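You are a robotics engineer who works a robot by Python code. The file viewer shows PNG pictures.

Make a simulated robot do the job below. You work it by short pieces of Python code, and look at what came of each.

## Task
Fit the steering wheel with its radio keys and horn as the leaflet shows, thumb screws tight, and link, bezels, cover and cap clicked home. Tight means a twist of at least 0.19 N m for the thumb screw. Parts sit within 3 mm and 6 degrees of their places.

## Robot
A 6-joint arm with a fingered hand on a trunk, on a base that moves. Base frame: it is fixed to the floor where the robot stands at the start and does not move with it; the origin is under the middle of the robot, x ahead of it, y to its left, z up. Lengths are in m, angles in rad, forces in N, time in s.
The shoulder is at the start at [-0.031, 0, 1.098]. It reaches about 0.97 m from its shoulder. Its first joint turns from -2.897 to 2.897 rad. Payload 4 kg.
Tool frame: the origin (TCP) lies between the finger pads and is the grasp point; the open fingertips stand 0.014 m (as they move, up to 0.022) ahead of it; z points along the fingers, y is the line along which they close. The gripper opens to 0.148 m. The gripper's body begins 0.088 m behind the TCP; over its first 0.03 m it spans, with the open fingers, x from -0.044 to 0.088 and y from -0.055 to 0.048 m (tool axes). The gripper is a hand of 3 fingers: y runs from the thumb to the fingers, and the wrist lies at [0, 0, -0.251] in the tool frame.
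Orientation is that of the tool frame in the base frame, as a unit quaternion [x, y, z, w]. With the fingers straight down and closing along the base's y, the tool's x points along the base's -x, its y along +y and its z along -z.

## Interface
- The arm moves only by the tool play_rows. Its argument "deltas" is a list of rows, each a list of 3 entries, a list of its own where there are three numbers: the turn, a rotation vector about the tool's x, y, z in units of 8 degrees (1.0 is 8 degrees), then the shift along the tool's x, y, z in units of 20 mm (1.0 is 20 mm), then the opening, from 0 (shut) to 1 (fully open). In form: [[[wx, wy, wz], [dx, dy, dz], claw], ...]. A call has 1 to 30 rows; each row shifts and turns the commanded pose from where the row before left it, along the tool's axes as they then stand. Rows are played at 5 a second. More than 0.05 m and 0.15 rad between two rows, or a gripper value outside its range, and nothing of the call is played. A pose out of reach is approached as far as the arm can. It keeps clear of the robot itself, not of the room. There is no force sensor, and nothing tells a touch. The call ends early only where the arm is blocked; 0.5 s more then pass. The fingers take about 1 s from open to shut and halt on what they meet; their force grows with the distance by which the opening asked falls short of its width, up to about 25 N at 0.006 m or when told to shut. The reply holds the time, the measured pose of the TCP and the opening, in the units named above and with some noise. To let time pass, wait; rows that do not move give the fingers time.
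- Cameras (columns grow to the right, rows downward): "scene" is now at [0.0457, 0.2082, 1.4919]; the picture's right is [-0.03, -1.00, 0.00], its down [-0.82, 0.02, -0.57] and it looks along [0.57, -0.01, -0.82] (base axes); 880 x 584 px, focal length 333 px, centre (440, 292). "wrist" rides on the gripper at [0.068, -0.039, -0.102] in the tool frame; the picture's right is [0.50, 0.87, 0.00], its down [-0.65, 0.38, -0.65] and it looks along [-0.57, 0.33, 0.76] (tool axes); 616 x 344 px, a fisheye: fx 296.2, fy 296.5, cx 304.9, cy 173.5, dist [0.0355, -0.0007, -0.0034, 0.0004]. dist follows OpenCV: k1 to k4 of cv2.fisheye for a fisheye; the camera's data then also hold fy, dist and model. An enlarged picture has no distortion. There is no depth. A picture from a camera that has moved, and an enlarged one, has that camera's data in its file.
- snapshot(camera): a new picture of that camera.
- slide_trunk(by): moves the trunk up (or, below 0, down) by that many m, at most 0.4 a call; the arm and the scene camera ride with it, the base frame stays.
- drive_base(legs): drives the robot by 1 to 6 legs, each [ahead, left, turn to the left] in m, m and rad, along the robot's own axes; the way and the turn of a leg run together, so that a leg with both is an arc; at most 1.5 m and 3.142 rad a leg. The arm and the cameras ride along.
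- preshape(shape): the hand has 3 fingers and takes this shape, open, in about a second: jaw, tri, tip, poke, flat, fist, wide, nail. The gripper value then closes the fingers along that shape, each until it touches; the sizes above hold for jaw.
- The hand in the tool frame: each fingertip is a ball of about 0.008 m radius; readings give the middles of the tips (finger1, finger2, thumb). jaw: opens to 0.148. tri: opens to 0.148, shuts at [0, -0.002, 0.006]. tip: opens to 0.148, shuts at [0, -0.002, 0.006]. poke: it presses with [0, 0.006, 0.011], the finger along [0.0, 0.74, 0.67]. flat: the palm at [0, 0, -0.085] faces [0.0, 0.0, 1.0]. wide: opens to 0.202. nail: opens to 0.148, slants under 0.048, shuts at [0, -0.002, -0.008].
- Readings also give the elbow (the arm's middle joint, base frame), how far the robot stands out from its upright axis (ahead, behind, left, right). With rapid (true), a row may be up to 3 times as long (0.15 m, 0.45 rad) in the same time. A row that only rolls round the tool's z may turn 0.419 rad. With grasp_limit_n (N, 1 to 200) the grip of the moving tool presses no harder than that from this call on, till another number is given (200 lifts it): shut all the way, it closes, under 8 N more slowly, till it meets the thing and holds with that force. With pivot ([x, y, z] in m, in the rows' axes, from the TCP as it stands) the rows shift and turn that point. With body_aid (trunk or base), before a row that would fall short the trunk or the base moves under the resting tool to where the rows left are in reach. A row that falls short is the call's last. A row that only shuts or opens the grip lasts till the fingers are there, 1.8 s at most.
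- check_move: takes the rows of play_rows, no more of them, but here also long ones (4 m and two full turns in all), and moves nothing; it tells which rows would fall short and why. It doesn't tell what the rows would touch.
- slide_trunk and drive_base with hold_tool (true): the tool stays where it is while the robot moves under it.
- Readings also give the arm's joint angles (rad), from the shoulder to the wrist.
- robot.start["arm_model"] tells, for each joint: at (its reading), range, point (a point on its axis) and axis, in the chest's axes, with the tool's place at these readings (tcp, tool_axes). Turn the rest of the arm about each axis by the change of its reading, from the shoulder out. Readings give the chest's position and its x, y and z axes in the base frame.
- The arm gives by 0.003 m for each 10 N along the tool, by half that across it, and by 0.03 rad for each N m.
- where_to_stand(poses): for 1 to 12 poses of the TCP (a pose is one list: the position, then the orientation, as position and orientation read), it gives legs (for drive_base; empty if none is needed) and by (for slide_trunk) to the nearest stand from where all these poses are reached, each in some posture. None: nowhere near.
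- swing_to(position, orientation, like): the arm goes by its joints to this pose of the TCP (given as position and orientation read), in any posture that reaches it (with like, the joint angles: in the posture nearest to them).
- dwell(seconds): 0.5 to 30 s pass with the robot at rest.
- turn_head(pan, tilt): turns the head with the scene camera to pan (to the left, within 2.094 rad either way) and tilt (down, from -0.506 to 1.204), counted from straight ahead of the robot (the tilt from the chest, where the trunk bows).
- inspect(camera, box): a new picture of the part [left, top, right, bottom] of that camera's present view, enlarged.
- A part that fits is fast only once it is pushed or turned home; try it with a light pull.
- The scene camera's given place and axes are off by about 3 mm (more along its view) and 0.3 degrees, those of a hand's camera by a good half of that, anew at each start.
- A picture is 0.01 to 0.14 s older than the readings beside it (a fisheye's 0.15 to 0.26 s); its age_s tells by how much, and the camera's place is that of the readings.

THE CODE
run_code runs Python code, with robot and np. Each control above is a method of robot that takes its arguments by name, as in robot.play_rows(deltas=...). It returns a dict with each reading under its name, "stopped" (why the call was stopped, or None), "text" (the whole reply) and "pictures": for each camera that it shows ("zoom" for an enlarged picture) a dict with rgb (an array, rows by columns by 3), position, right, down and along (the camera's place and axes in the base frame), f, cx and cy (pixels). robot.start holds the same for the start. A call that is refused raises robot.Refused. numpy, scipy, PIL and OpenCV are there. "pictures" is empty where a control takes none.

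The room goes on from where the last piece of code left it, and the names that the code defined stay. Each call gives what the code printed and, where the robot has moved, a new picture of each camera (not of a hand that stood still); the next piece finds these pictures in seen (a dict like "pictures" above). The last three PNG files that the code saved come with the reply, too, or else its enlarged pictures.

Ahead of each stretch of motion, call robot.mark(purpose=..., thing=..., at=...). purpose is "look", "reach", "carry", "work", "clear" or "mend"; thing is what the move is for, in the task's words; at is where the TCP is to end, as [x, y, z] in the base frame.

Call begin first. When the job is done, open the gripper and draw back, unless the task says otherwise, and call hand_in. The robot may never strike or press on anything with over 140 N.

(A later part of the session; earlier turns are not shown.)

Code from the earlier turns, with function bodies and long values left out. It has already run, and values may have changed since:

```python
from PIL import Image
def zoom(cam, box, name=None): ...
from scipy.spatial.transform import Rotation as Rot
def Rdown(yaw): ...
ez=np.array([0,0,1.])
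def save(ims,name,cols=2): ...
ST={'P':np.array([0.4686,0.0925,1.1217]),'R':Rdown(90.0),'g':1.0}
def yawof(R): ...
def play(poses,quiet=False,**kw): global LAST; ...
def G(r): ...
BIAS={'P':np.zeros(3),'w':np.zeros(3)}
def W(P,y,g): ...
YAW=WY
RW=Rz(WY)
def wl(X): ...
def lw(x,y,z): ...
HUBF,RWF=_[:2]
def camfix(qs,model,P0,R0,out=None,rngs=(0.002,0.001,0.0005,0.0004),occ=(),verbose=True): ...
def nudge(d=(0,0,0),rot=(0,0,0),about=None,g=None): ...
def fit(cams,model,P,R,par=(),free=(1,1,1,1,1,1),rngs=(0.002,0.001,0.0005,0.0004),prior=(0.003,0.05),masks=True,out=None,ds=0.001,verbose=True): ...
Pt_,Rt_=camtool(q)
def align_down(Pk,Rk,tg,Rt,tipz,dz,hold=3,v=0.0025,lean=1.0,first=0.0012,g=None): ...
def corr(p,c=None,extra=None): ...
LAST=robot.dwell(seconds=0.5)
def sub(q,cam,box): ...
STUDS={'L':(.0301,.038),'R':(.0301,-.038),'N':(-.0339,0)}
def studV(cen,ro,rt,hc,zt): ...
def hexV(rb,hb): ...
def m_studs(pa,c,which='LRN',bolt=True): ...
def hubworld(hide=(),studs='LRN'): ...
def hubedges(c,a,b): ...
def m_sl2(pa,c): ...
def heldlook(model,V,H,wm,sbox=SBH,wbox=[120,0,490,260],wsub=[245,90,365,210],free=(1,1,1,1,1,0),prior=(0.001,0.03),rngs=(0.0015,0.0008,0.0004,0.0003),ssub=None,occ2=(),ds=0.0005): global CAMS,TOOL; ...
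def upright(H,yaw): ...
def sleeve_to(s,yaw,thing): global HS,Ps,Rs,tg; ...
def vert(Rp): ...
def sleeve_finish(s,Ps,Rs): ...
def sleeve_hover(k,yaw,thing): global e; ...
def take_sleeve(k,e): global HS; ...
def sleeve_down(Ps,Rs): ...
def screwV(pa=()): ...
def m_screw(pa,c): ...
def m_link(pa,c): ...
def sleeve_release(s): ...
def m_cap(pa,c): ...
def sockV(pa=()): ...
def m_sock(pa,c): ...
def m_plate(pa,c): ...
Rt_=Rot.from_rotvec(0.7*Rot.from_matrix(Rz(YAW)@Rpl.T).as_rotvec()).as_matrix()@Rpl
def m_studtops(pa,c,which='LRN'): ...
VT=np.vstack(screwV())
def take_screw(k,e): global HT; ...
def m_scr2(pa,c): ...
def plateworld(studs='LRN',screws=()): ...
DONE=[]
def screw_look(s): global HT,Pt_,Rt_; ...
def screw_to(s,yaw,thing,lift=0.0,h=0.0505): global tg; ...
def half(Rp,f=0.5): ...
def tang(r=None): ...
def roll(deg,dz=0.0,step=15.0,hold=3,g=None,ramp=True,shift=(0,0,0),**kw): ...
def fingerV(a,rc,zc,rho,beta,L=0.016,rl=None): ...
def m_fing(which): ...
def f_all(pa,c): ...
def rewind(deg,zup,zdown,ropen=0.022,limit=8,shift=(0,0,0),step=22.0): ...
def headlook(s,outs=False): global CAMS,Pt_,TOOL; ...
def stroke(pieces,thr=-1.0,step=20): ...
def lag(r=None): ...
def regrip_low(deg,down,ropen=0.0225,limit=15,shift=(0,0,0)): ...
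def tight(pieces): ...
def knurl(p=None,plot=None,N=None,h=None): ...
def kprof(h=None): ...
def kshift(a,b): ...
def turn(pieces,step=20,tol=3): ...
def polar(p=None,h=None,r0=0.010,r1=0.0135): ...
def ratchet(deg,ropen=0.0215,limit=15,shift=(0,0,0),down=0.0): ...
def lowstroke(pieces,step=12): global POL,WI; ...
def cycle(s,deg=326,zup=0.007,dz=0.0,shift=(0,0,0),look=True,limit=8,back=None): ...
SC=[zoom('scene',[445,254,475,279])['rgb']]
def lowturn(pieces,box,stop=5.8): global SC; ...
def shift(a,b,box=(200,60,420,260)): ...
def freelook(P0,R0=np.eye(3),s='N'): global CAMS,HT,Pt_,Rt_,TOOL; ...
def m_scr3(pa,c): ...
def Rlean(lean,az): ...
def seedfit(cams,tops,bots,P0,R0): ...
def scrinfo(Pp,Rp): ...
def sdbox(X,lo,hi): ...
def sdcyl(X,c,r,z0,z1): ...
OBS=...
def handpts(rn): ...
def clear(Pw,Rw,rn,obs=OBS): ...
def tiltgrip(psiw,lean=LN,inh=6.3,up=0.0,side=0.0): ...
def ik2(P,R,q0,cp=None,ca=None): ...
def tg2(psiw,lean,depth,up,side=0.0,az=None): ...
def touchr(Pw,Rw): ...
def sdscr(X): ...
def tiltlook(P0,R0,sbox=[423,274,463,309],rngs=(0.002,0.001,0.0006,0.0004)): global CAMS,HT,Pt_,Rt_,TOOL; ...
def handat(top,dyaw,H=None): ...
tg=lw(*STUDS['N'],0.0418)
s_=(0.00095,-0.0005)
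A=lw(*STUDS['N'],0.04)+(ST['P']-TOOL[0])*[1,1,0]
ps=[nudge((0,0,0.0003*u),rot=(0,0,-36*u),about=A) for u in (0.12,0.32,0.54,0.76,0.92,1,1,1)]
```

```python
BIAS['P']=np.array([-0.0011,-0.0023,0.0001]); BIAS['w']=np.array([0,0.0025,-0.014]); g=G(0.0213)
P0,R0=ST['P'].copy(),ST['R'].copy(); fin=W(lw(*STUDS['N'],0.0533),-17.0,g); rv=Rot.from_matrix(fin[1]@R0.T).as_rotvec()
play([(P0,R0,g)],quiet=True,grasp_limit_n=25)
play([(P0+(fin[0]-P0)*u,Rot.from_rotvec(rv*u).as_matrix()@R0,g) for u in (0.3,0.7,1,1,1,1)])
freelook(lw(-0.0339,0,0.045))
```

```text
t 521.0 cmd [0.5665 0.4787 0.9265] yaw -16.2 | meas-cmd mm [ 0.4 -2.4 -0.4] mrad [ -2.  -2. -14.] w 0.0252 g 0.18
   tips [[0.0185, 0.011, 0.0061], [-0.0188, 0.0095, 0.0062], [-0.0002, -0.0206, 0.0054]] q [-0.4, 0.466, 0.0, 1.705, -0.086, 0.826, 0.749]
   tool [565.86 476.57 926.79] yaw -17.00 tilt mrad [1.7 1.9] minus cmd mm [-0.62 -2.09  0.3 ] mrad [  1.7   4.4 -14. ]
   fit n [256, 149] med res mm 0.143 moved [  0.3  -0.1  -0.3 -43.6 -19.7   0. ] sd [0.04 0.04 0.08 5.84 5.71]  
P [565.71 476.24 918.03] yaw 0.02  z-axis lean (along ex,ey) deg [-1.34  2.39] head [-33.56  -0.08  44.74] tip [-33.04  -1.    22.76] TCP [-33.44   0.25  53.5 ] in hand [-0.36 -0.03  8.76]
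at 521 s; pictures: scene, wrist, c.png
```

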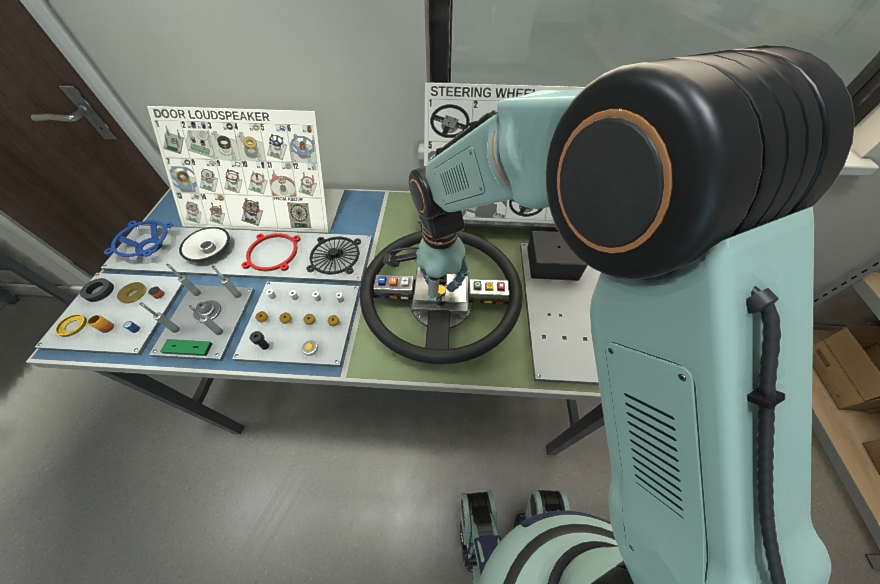

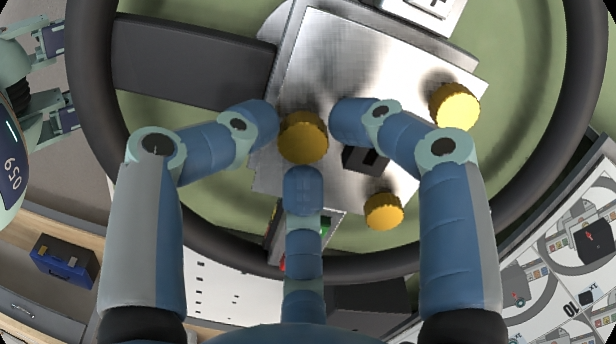

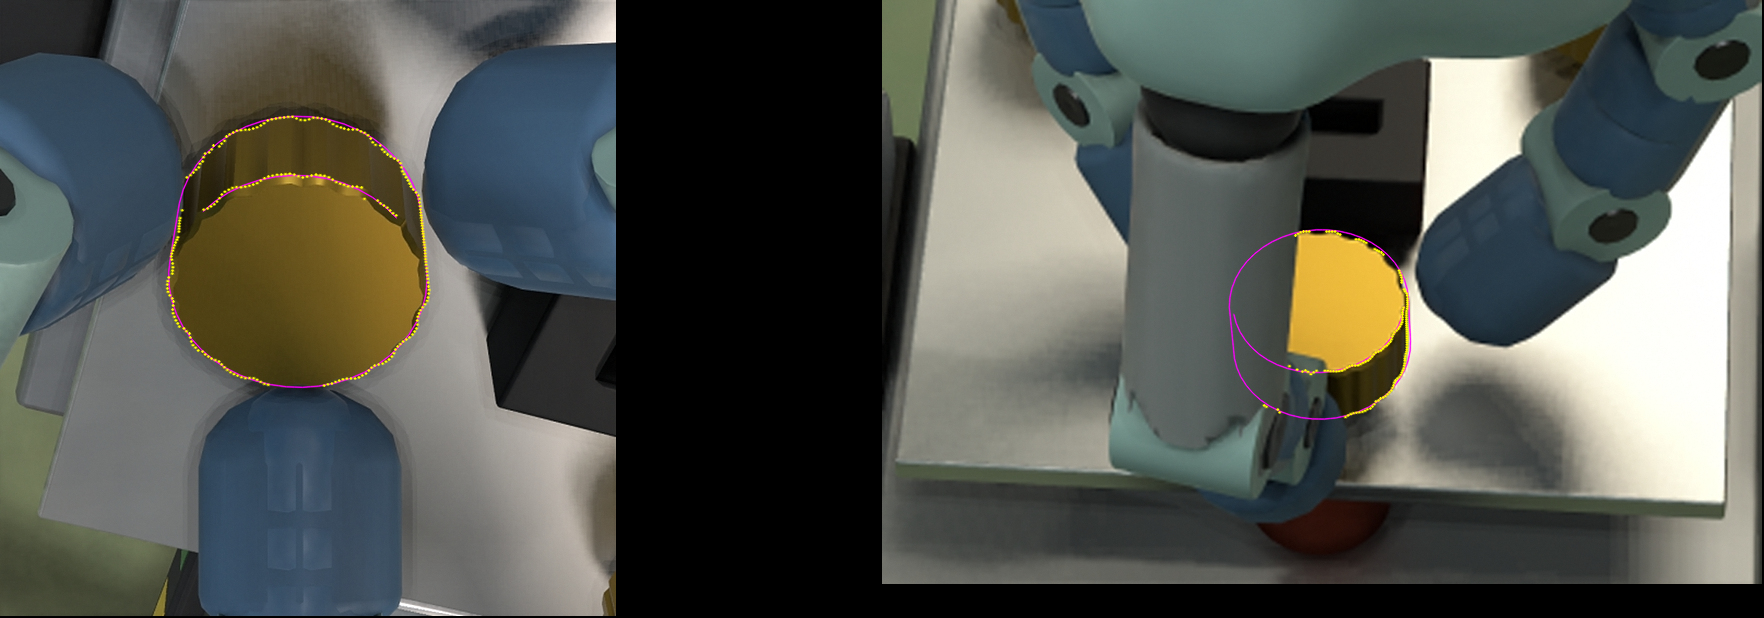

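```python
play([nudge((-0.0002,-0.0002,-0.0006))],quiet=True); play([(ST['P'],ST['R'],0)],quiet=True,grasp_limit_n=7)
roll(120,0.0,step=18,hold=2); headlook('N')
```

```text
t 525.2 cmd [0.5663 0.4785 0.9259] yaw -136.2 | meas-cmd mm [ 0.7 -1.1 -0.2] mrad [ -4.   4. -16.] w 0.0185 g 0
   tips [[0.0162, 0.0089, 0.006], [-0.0152, 0.0068, 0.0062], [0.0, -0.0184, 0.0064]] q [-0.4, 0.468, 0.0, 1.705, -0.086, 0.829, 2.847]
   tool [566.59 476.39 925.71] yaw -137.04 tilt mrad [-2.5  5.6] minus cmd mm [ 0.33 -2.09 -0.18] mrad [ -2.5   8.1 -14.7]
   head [-33.5    0.05  44.15] TCP [-32.69   0.13  52.42] tang,rad (array([-0.4,  1.7,  0. ]), array([18.5, 16.6, 18.4]))
at 525 s; pictures: scene, wrist, c.png
```

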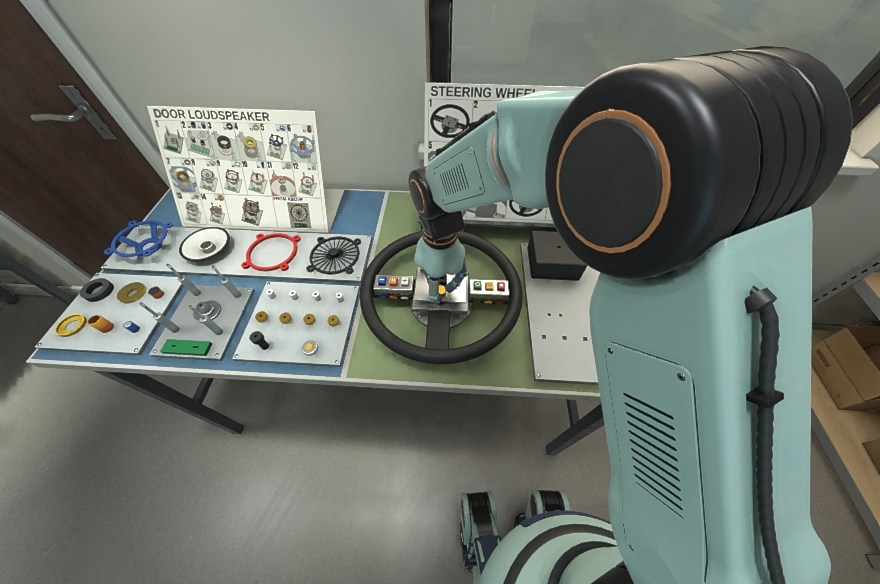

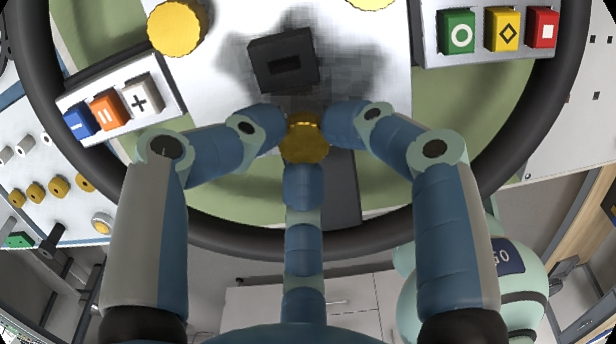

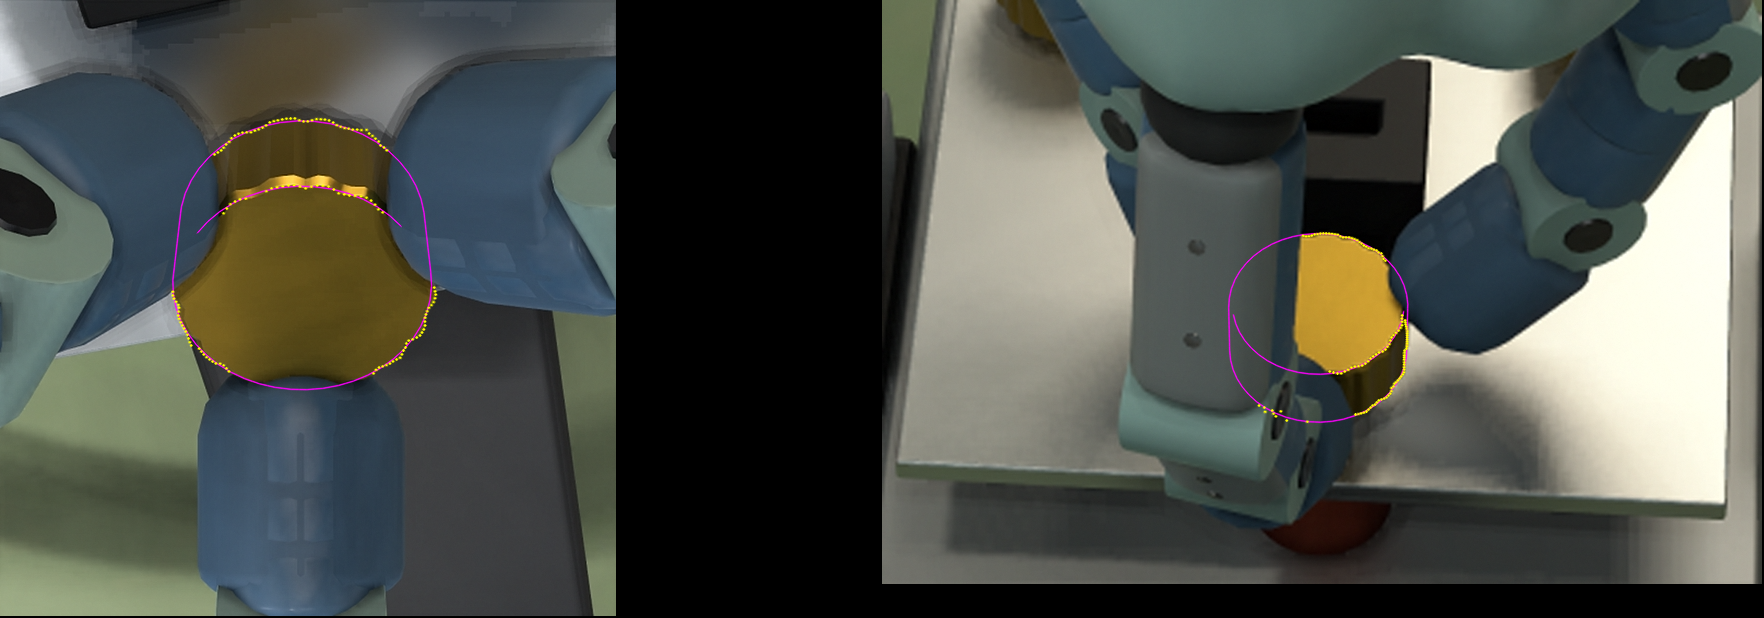

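```python
PP=cycle('N',zup=0.0052,shift=RW@[-0.0006,0,0],limit=6); PP+=cycle('N',zup=0.0052,limit=6); Image.fromarray(np.vstack(PP)).save('a.png')
```

```text
tang (array([ 0.7, -0.5,  0.1]), array([17.7, 17.9, 18.2])) z -0.3 q7 2.848
   tool [566.45 475.97 925.5 ] yaw -137.12 tilt mrad [-2.1  0.3] minus cmd mm [ 0.79 -2.56 -0.39] mrad [ -2.1   2.8 -16. ]
   head [-33.53   0.02  43.41] TCP [-32.79  -0.29  52.21] tang,rad (array([ 0.7, -0.5,  0.1]), array([17.7, 17.9, 18.2]))
tang (array([ 0.3, -0.5,  0.1]), array([17.4, 17.5, 18. ])) z -0.7 q7 2.854
   tool [565.4  478.7  926.31] yaw -137.66 tilt mrad [ 1.7 -4.3] minus cmd mm [-0.25  0.17  0.42] mrad [  1.8  -1.8 -25.5]
   head [-34.17   0.21  43.33] TCP [-34.07   2.34  53.02] tang,rad (array([ 0.3, -0.5,  0.1]), array([17.4, 17.5, 18. ]))
at 547 s; pictures: scene, wrist, c.png, a.png
```

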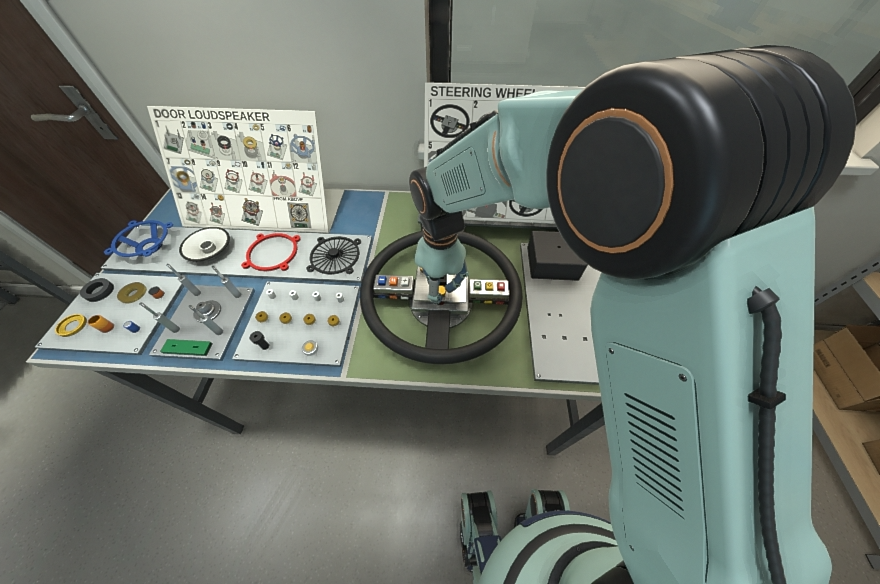

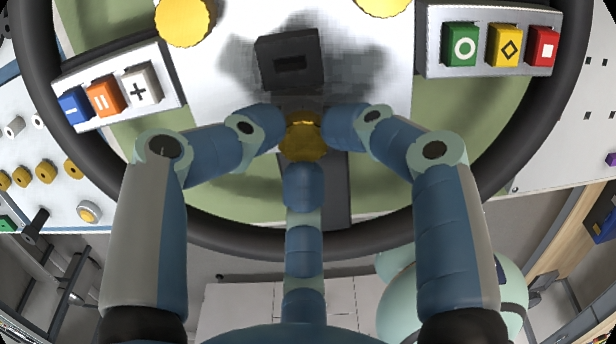

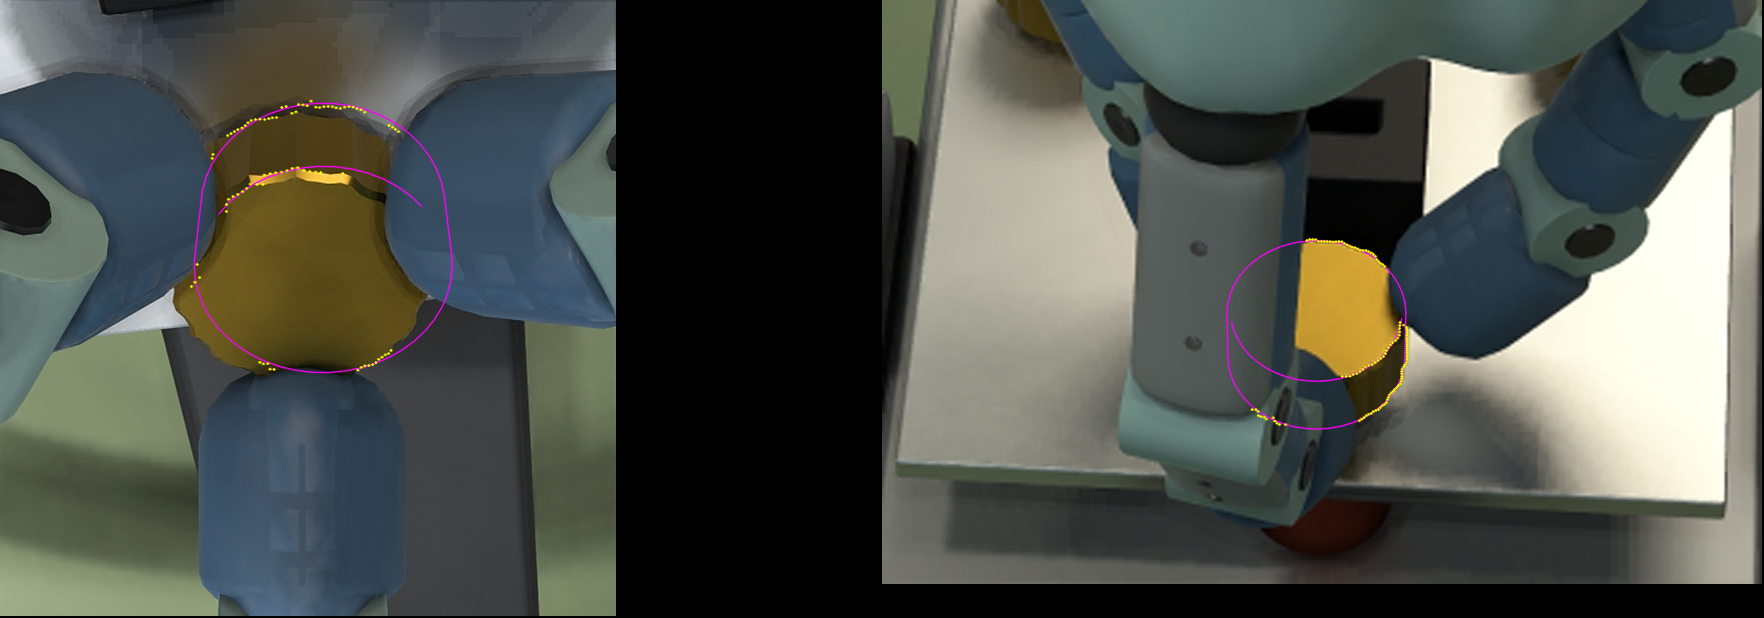

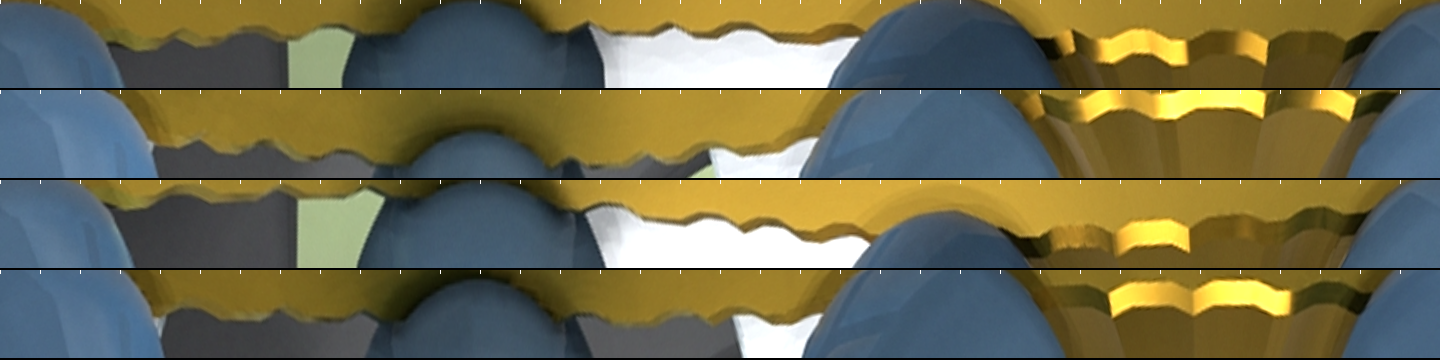

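```python
Pt_=lw(-0.0336,0,0.0427); headlook('N')
```

```text
tool [565.4  478.67 926.35] yaw -137.66 tilt mrad [ 1.7 -4.5] minus cmd mm [-0.26  0.14  0.46] mrad [  1.7  -2.  -25.5]
   head [-34.15   0.18  43.31] TCP [-34.07   2.31  53.06] tang,rad (array([ 0.3, -0.5,  0.1]), array([17.4, 17.5, 18. ]))
at 547 s; pictures: c.png
```

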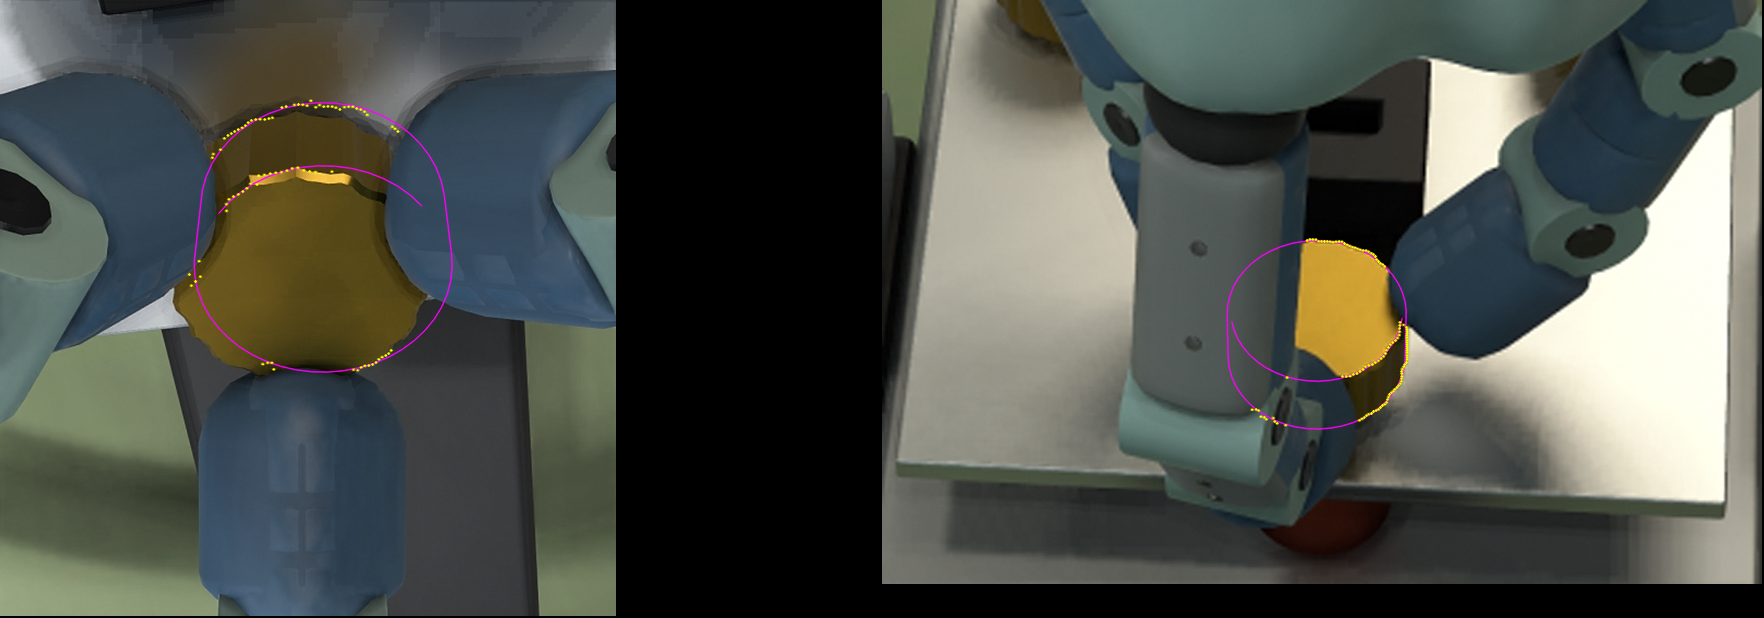

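```python
def headz(s='N'):
    global Pt_
    wm=plateworld(screws=DONE); qs,=camfix([corr(zoom('scene',[385,245,495,325]))],wm,HUBF,RWF,occ=[VT+Pt_],rngs=(0.0015,0.0008,0.0004),verbose=False)
    Pt_,_,_=fit([sub(qs,'scene',[423,274,458,304])],m_scr2,lw(-0.0336,0,wl(Pt_)[2]),np.eye(3),free=(0,0,1,0,0,0),rngs=(0.0012,0.0008,0.0005),prior=(0.002,0.02),ds=0.0005,out='c.png',verbose=False)
    print('   head z',round(wl(Pt_)[2]*1e3,2))
headz()
PP=cycle('N',zup=0.0052,limit=6,look=False); headz()
PP+=cycle('N',zup=0.0052,limit=6,look=False); headz(); Image.fromarray(np.vstack(PP)).save('a.png')
```

```text
head z 42.64
tang (array([0.2, 1.1, 0.4]), array([16.5, 14.5, 16.2])) z 2.1 q7 2.857
   head z 41.98
tang (array([-1.4, -1.1, -0.4]), array([12.9, 14.6, 11.2])) z 2.5 q7 2.862
   head z 41.23
at 568 s; pictures: scene, wrist, c.png, a.png
```

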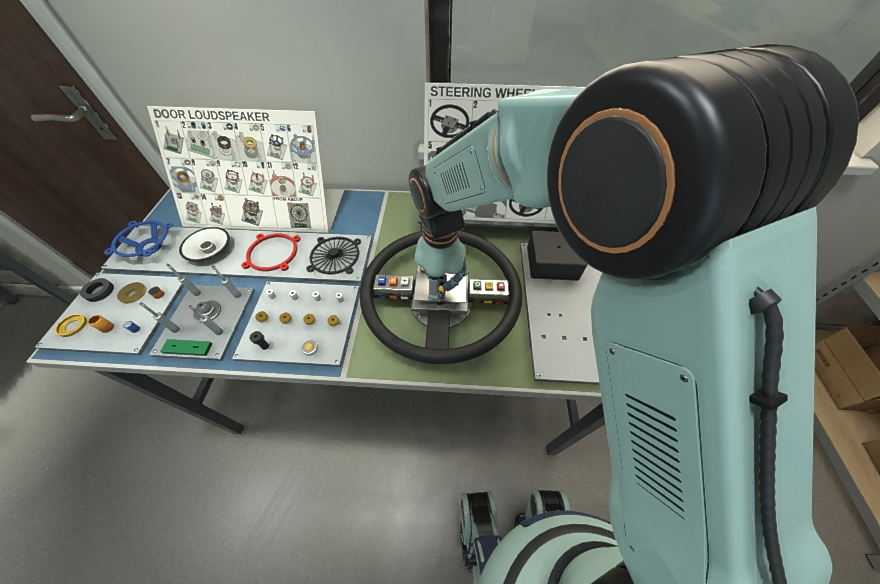

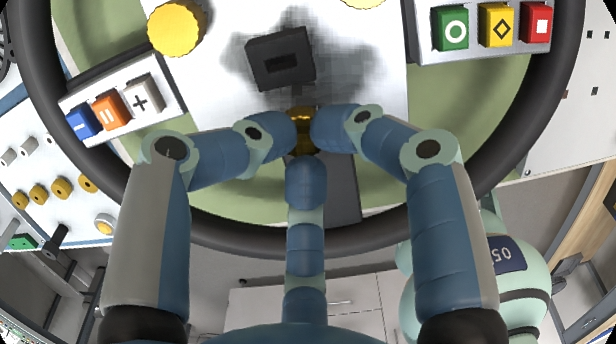

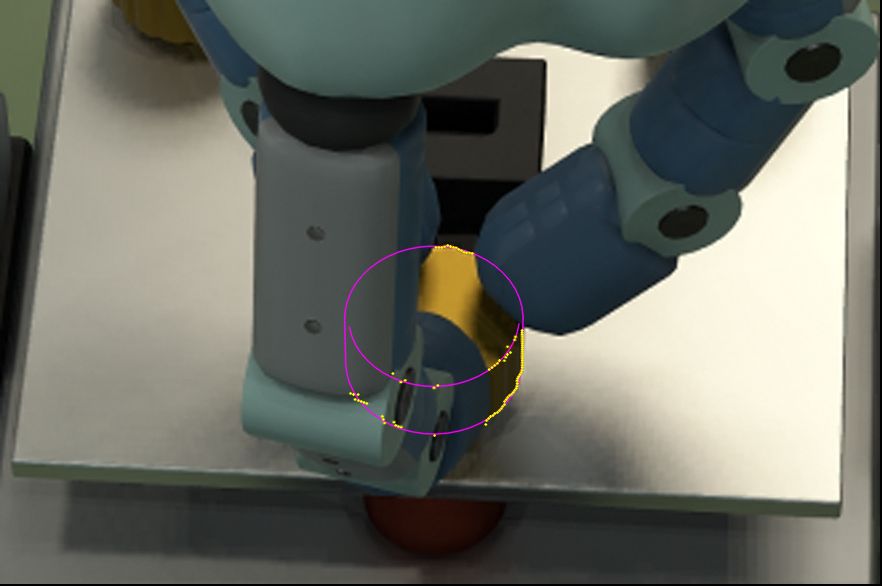

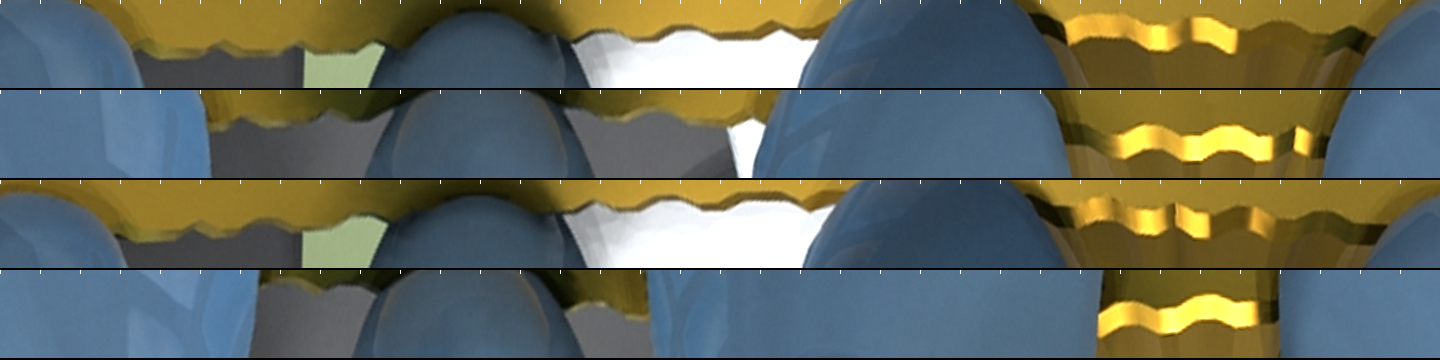

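```python
for z in (47.0,48.0):
  for psiw in range(-150,-88,5):
    Rw=RW.T@Rdown(psiw+YAW); Pw=np.array([-33.6,0,z])
    print(z,psiw,'open',min(v[1] for v in clear(Pw,Rw,21.3,{'s':OBS['sock']}).values()),'shut',min(v[1] for v in clear(Pw,Rw,16.5,{'s':OBS['sock']}).values()),end=' | ')
  print()
print(yawof(ST['R']),LAST['joint angles'])
```

```text
47.0 -150 open -5.6 shut -2.7 | 47.0 -145 open -4.1 shut -1.8 | 47.0 -140 open -2.1 shut -0.4 | 47.0 -135 open 0.0 shut 1.3 | 47.0 -130 open 2.1 shut 3.0 | 47.0 -125 open 4.1 shut 4.8 | 47.0 -120 open 6.2 shut 6.7 | 47.0 -115 open 4.1 shut 4.8 | 47.0 -110 open 2.1 shut 3.0 | 47.0 -105 open 0.0 shut 1.3 | 47.0 -100 open -2.1 shut -0.4 | 47.0 -95 open -4.1 shut -1.8 | 47.0 -90 open -5.6 shut -2.7 | 
48.0 -150 open -4.8 shut -1.9 | 48.0 -145 open -3.5 shut -1.1 | 48.0 -140 open -1.7 shut 0.2 | 48.0 -135 open 0.2 shut 1.7 | 48.0 -130 open 2.2 shut 3.3 | 48.0 -125 open 4.2 shut 5.1 | 48.0 -120 open 6.3 shut 6.9 | 48.0 -115 open 4.2 shut 5.1 | 48.0 -110 open 2.2 shut 3.3 | 48.0 -105 open 0.2 shut 1.7 | 48.0 -100 open -1.7 shut 0.2 | 48.0 -95 open -3.5 shut -1.1 | 48.0 -90 open -4.8 shut -1.9 | 
-136.19776928514588 [-0.4, 0.463, 0.0, 1.705, -0.089, 0.831, 2.862]
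at 568 s; pictures: none, as the robot has not moved
```

```python
robot.mark(purpose='work',thing='third thumb screw',at=(ST['P']-ez*0.0053).tolist())
def nstroke(back,deg,down=0.0,shift=(0,0,0)):
    g=G(0.0213); P0,R0=ST['P'].copy(),ST['R'].copy(); sh=np.array(shift,float)
    play([(P0,R0,g)],quiet=True,grasp_limit_n=25)
    play([(P0+sh*u-ez*down*u,R0@Rot.from_rotvec([0,0,-np.radians(back)*u]).as_matrix(),g) for u in (0.3,0.7,1,1)],quiet=True)
    play([(ST['P'],ST['R'],0)],quiet=True,grasp_limit_n=25); q0=LAST['joint angles'][6]; l0=lag()
    roll(deg,0,step=11,hold=2,ramp=False,quiet=True); t,r=tang()
    print('q7',LAST['joint angles'][6],'q7 lag',round((np.radians(deg)-(LAST['joint angles'][6]-q0))*1e3,1),'lag',l0,lag(),t,r,((np.array(LAST['position'])-ST['P'])*1e3).round(1))
    SC.append(zoom('scene',[428,279,453,301])['rgb']); return -(t[0]+t[1])/2
SC=[]; d_=nstroke(28,32,down=0.0053,shift=RW@[-0.0002,0,0])
if d_<5.8: d_=nstroke(32,32)
save(SC,'a.png',2); headlook('N')
```

```text
Traceback (most recent call last):
  File "code214", line 10, in <module>
    SC=[]; d_=nstroke(28,32,down=0.0053,shift=RW@[-0.0002,0,0])
              ~~~~~~~^^^^^^^^^^^^^^^^^^^^^^^^^^^^^^^^^^^^^^^^^^
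  File "code214", line 5, in nstroke
    play([(P0+sh*u-ez*down*u,R0@Rot.from_rotvec([0,0,-np.radians(back)*u]).as_matrix(),g) for u in (0.3,0.7,1,1)],quiet=True)
    ~~~~^^^^^^^^^^^^^^^^^^^^^^^^^^^^^^^^^^^^^^^^^^^^^^^^^^^^^^^^^^^^^^^^^^^^^^^^^^^^^^^^^^^^^^^^^^^^^^^^^^^^^^^^^^^^^^^^^^^^^
  File "code15", line 14, in play
    r=robot.play_rows(deltas=rows_from(ch),**kw)
Refused: row 2 steps farther than a row can; nothing moved
at 570 s; pictures: scene, wrist
```

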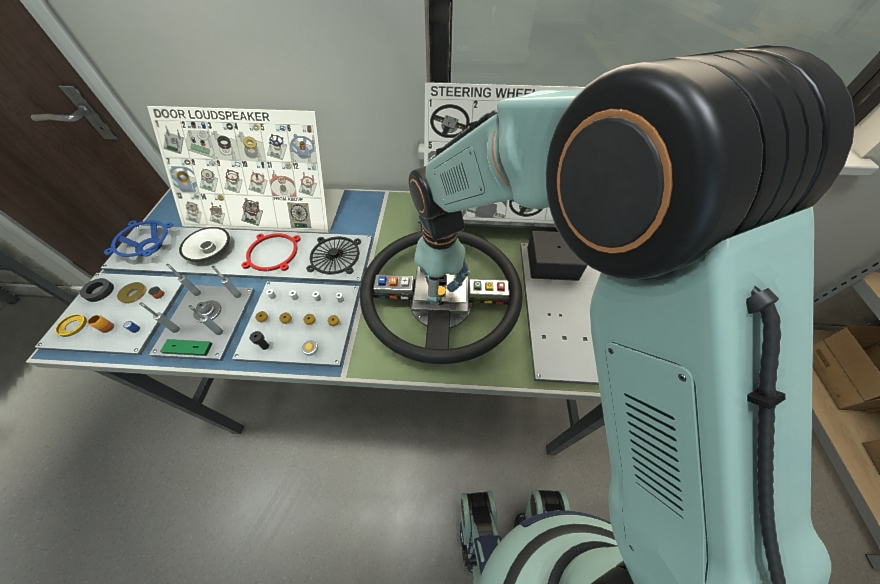

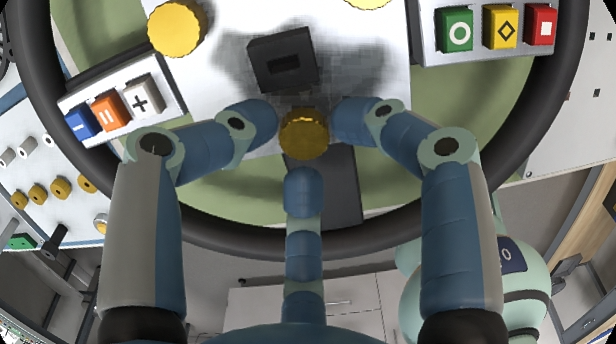

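```python
def nstroke(back,deg,down=0.0,shift=(0,0,0),opened=False):
    g=G(0.0213); P0,R0=ST['P'].copy(),ST['R'].copy(); sh=np.array(shift,float)
    if not opened: play([(P0,R0,g)],quiet=True,grasp_limit_n=25)
    play([(P0+sh*u-ez*down*u,R0@Rot.from_rotvec([0,0,-np.radians(back)*u]).as_matrix(),g) for u in ((0.22,0.5,0.78,1,1) if down else (0.3,0.7,1,1))],quiet=True)
    play([(ST['P'],ST['R'],0)],quiet=True,grasp_limit_n=25); q0=LAST['joint angles'][6]; l0=lag()
    roll(deg,0,step=11,hold=2,ramp=False,quiet=True); t,r=tang()
    print('q7',LAST['joint angles'][6],'q7 lag',round((np.radians(deg)-(LAST['joint angles'][6]-q0))*1e3,1),'lag',l0,lag(),t,r,((np.array(LAST['position'])-ST['P'])*1e3).round(1))
    SC.append(zoom('scene',[428,279,453,301])['rgb']); return -(t[0]+t[1])/2
SC=[]; d_=nstroke(28,32,down=0.0053,shift=RW@[-0.0002,0,0],opened=True)
if d_<5.8: d_=nstroke(32,32)
save(SC,'a.png',2); headlook('N')
```

```text
q7 2.93 q7 lag -1.5 lag -30.1 -26.1 [-0.8 -0.1 -0.6] [17.2 16.6 15.9] [ 1.6  1.1 -1.3]
q7 2.915 q7 lag 8.5 lag -21.9 -19.9 [-0.2 -0.3  0. ] [16.6 15.9 15.5] [ 1.3  0.6 -1.6]
   tool [565.98 477.38 919.71] yaw -141.15 tilt mrad [-0.6  4. ] minus cmd mm [ 0.52 -1.16 -0.88] mrad [ -0.6   6.5 -16.5]
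   head [-33.77   0.03  41.37] TCP [-33.39   1.07  46.42] tang,rad (array([-0.2, -0.3,  0. ]), array([16.6, 15.9, 15.5]))
at 578 s; pictures: scene, wrist, a.png, c.png
```

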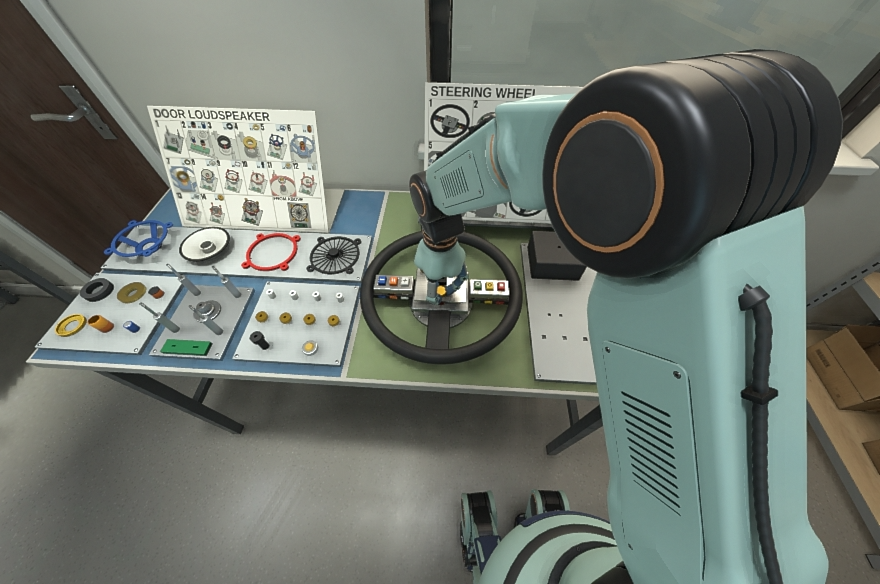

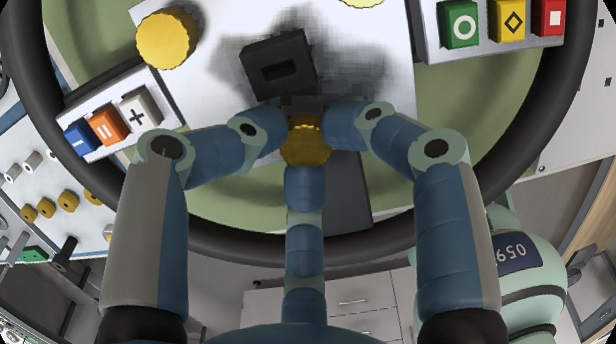

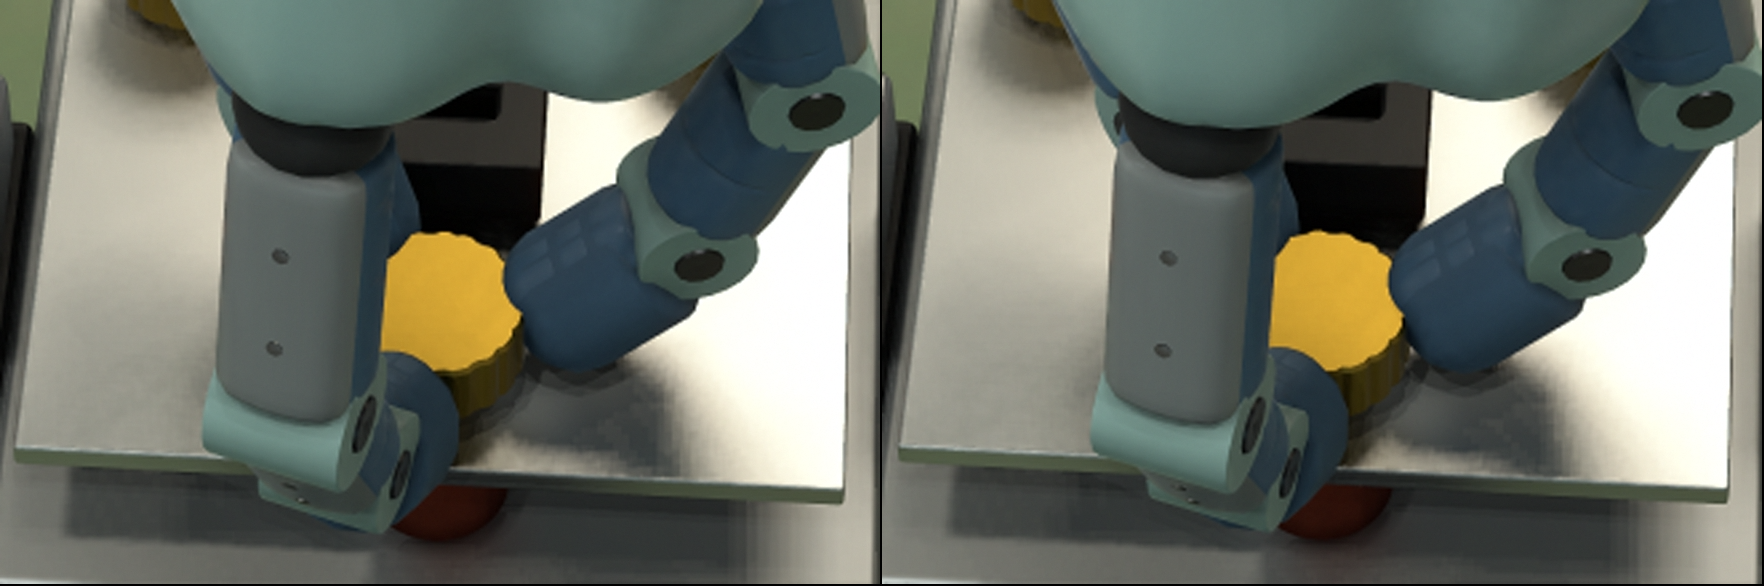

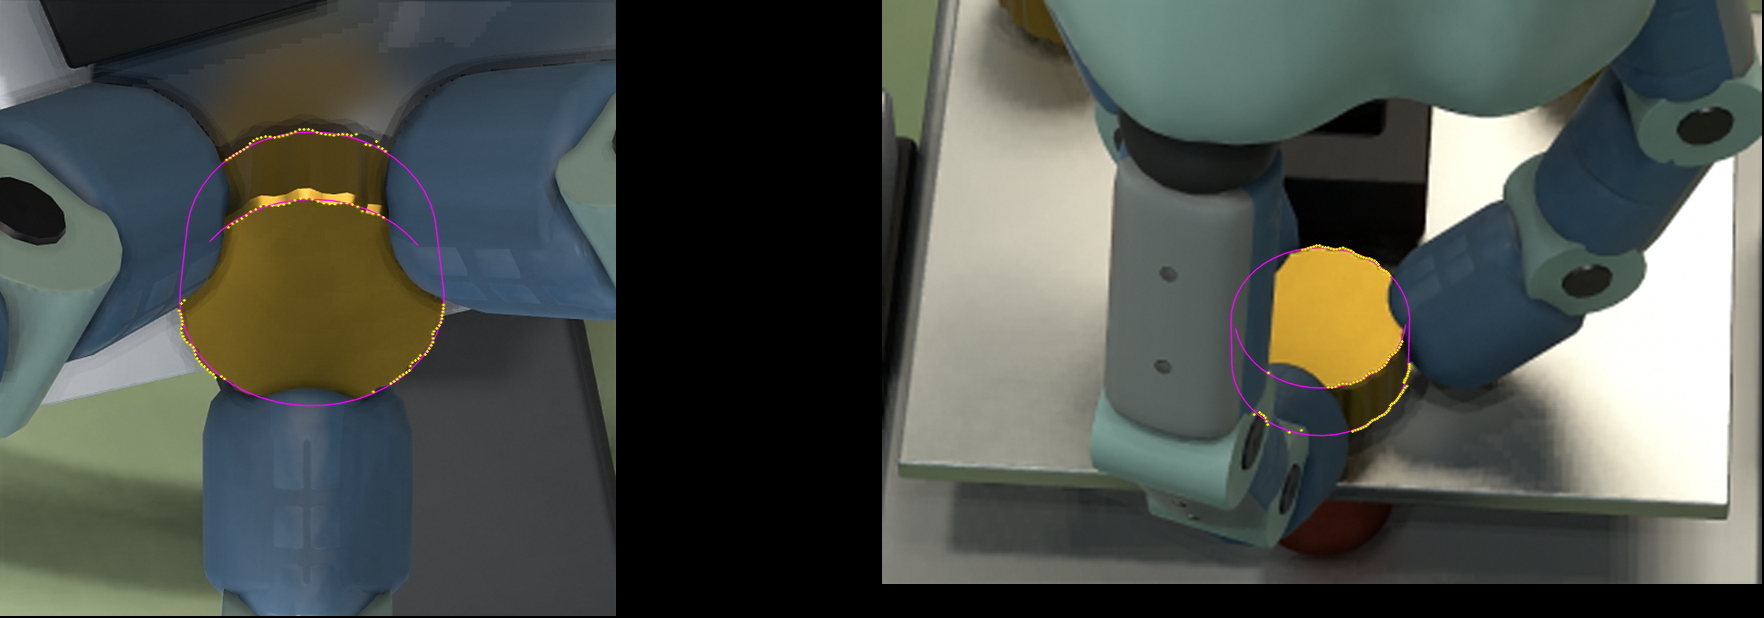

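```python
SC=[]
for i in range(4):
    d_=nstroke(32,32,shift=RW@[-0.0002,-0.0007,0.0003] if i==0 else (0,0,0))
    if d_>5.8: break
save(SC,'a.png',2); headlook('N')
```

```text
q7 2.915 q7 lag 6.5 lag -28.1 -23.5 [-1.9 -1.5 -0.7] [16.2 14.7 17.6] [-0.1 -0.7  0.6]
q7 2.923 q7 lag -3.5 lag -26.2 -24.3 [-5.2 -6.7 -0.2] [14.6 14.5 17.1] [ 1.  -1.3 -1.9]
   tool [565.51 476.3  920.2 ] yaw -141.63 tilt mrad [-4.   6.2] minus cmd mm [ 0.31 -1.56 -0.69] mrad [ -4.1   8.7 -25. ]
   head [-33.73   0.02  41.32] TCP [-33.76  -0.04  46.91] tang,rad (array([-5.2, -6.7, -0.2]), array([14.6, 14.5, 17.1]))
at 586 s; pictures: scene, wrist, a.png, c.png
```

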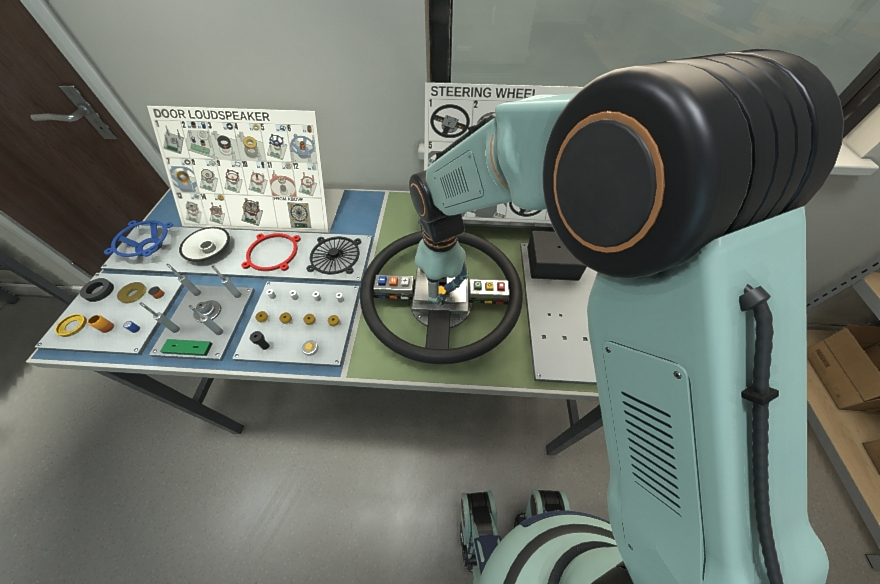

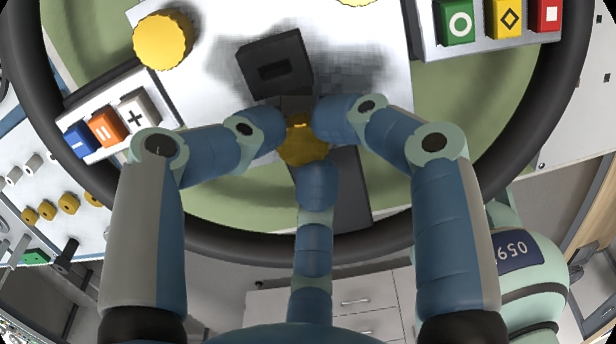

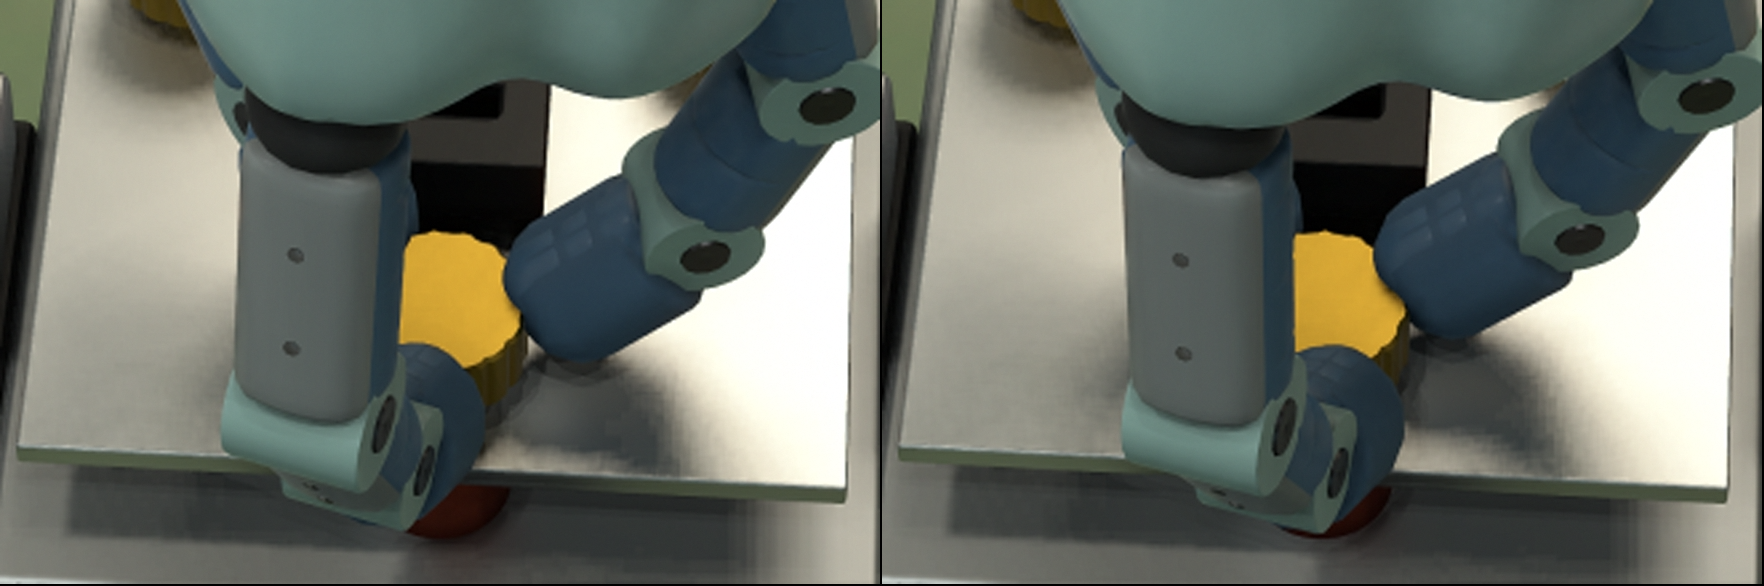

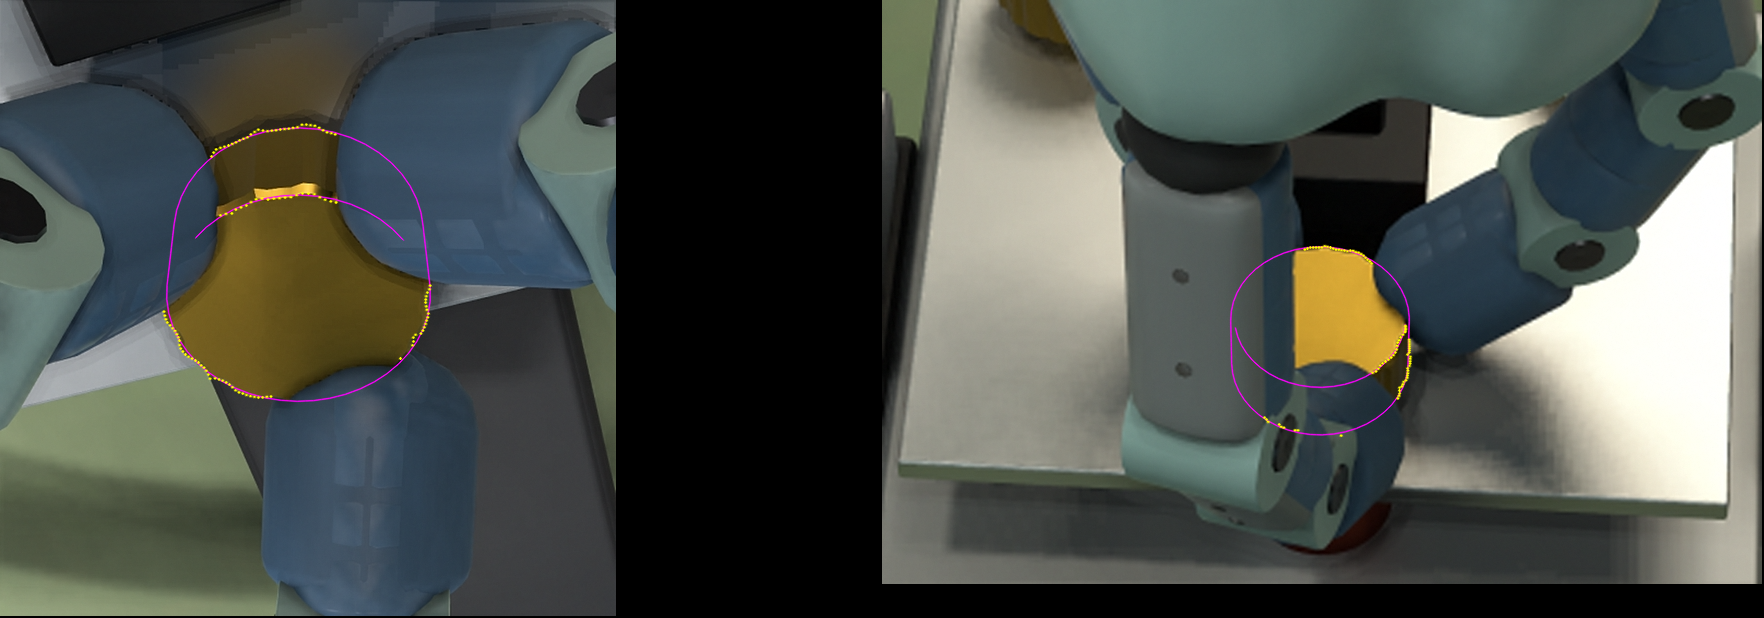

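```python
SC=SC[-1:]; d_=nstroke(32,32); save(SC,'a.png',2); headlook('N')
```

```text
q7 2.918 q7 lag 8.5 lag -26.2 -19.9 [-7.6 -9.3  0.2] [13.1 12.5 17. ] [ 0.8 -1.1 -1.8]
   tool [566.21 475.28 920.12] yaw -141.51 tilt mrad [-1.4  4.7] minus cmd mm [ 1.01 -2.58 -0.77] mrad [ -1.5   7.2 -22.9]
   head [-33.78   0.3   41.22] TCP [-32.98  -1.    46.83] tang,rad (array([-7.6, -9.3,  0.2]), array([13.1, 12.5, 17. ]))
at 591 s; pictures: scene, wrist, a.png, c.png
```

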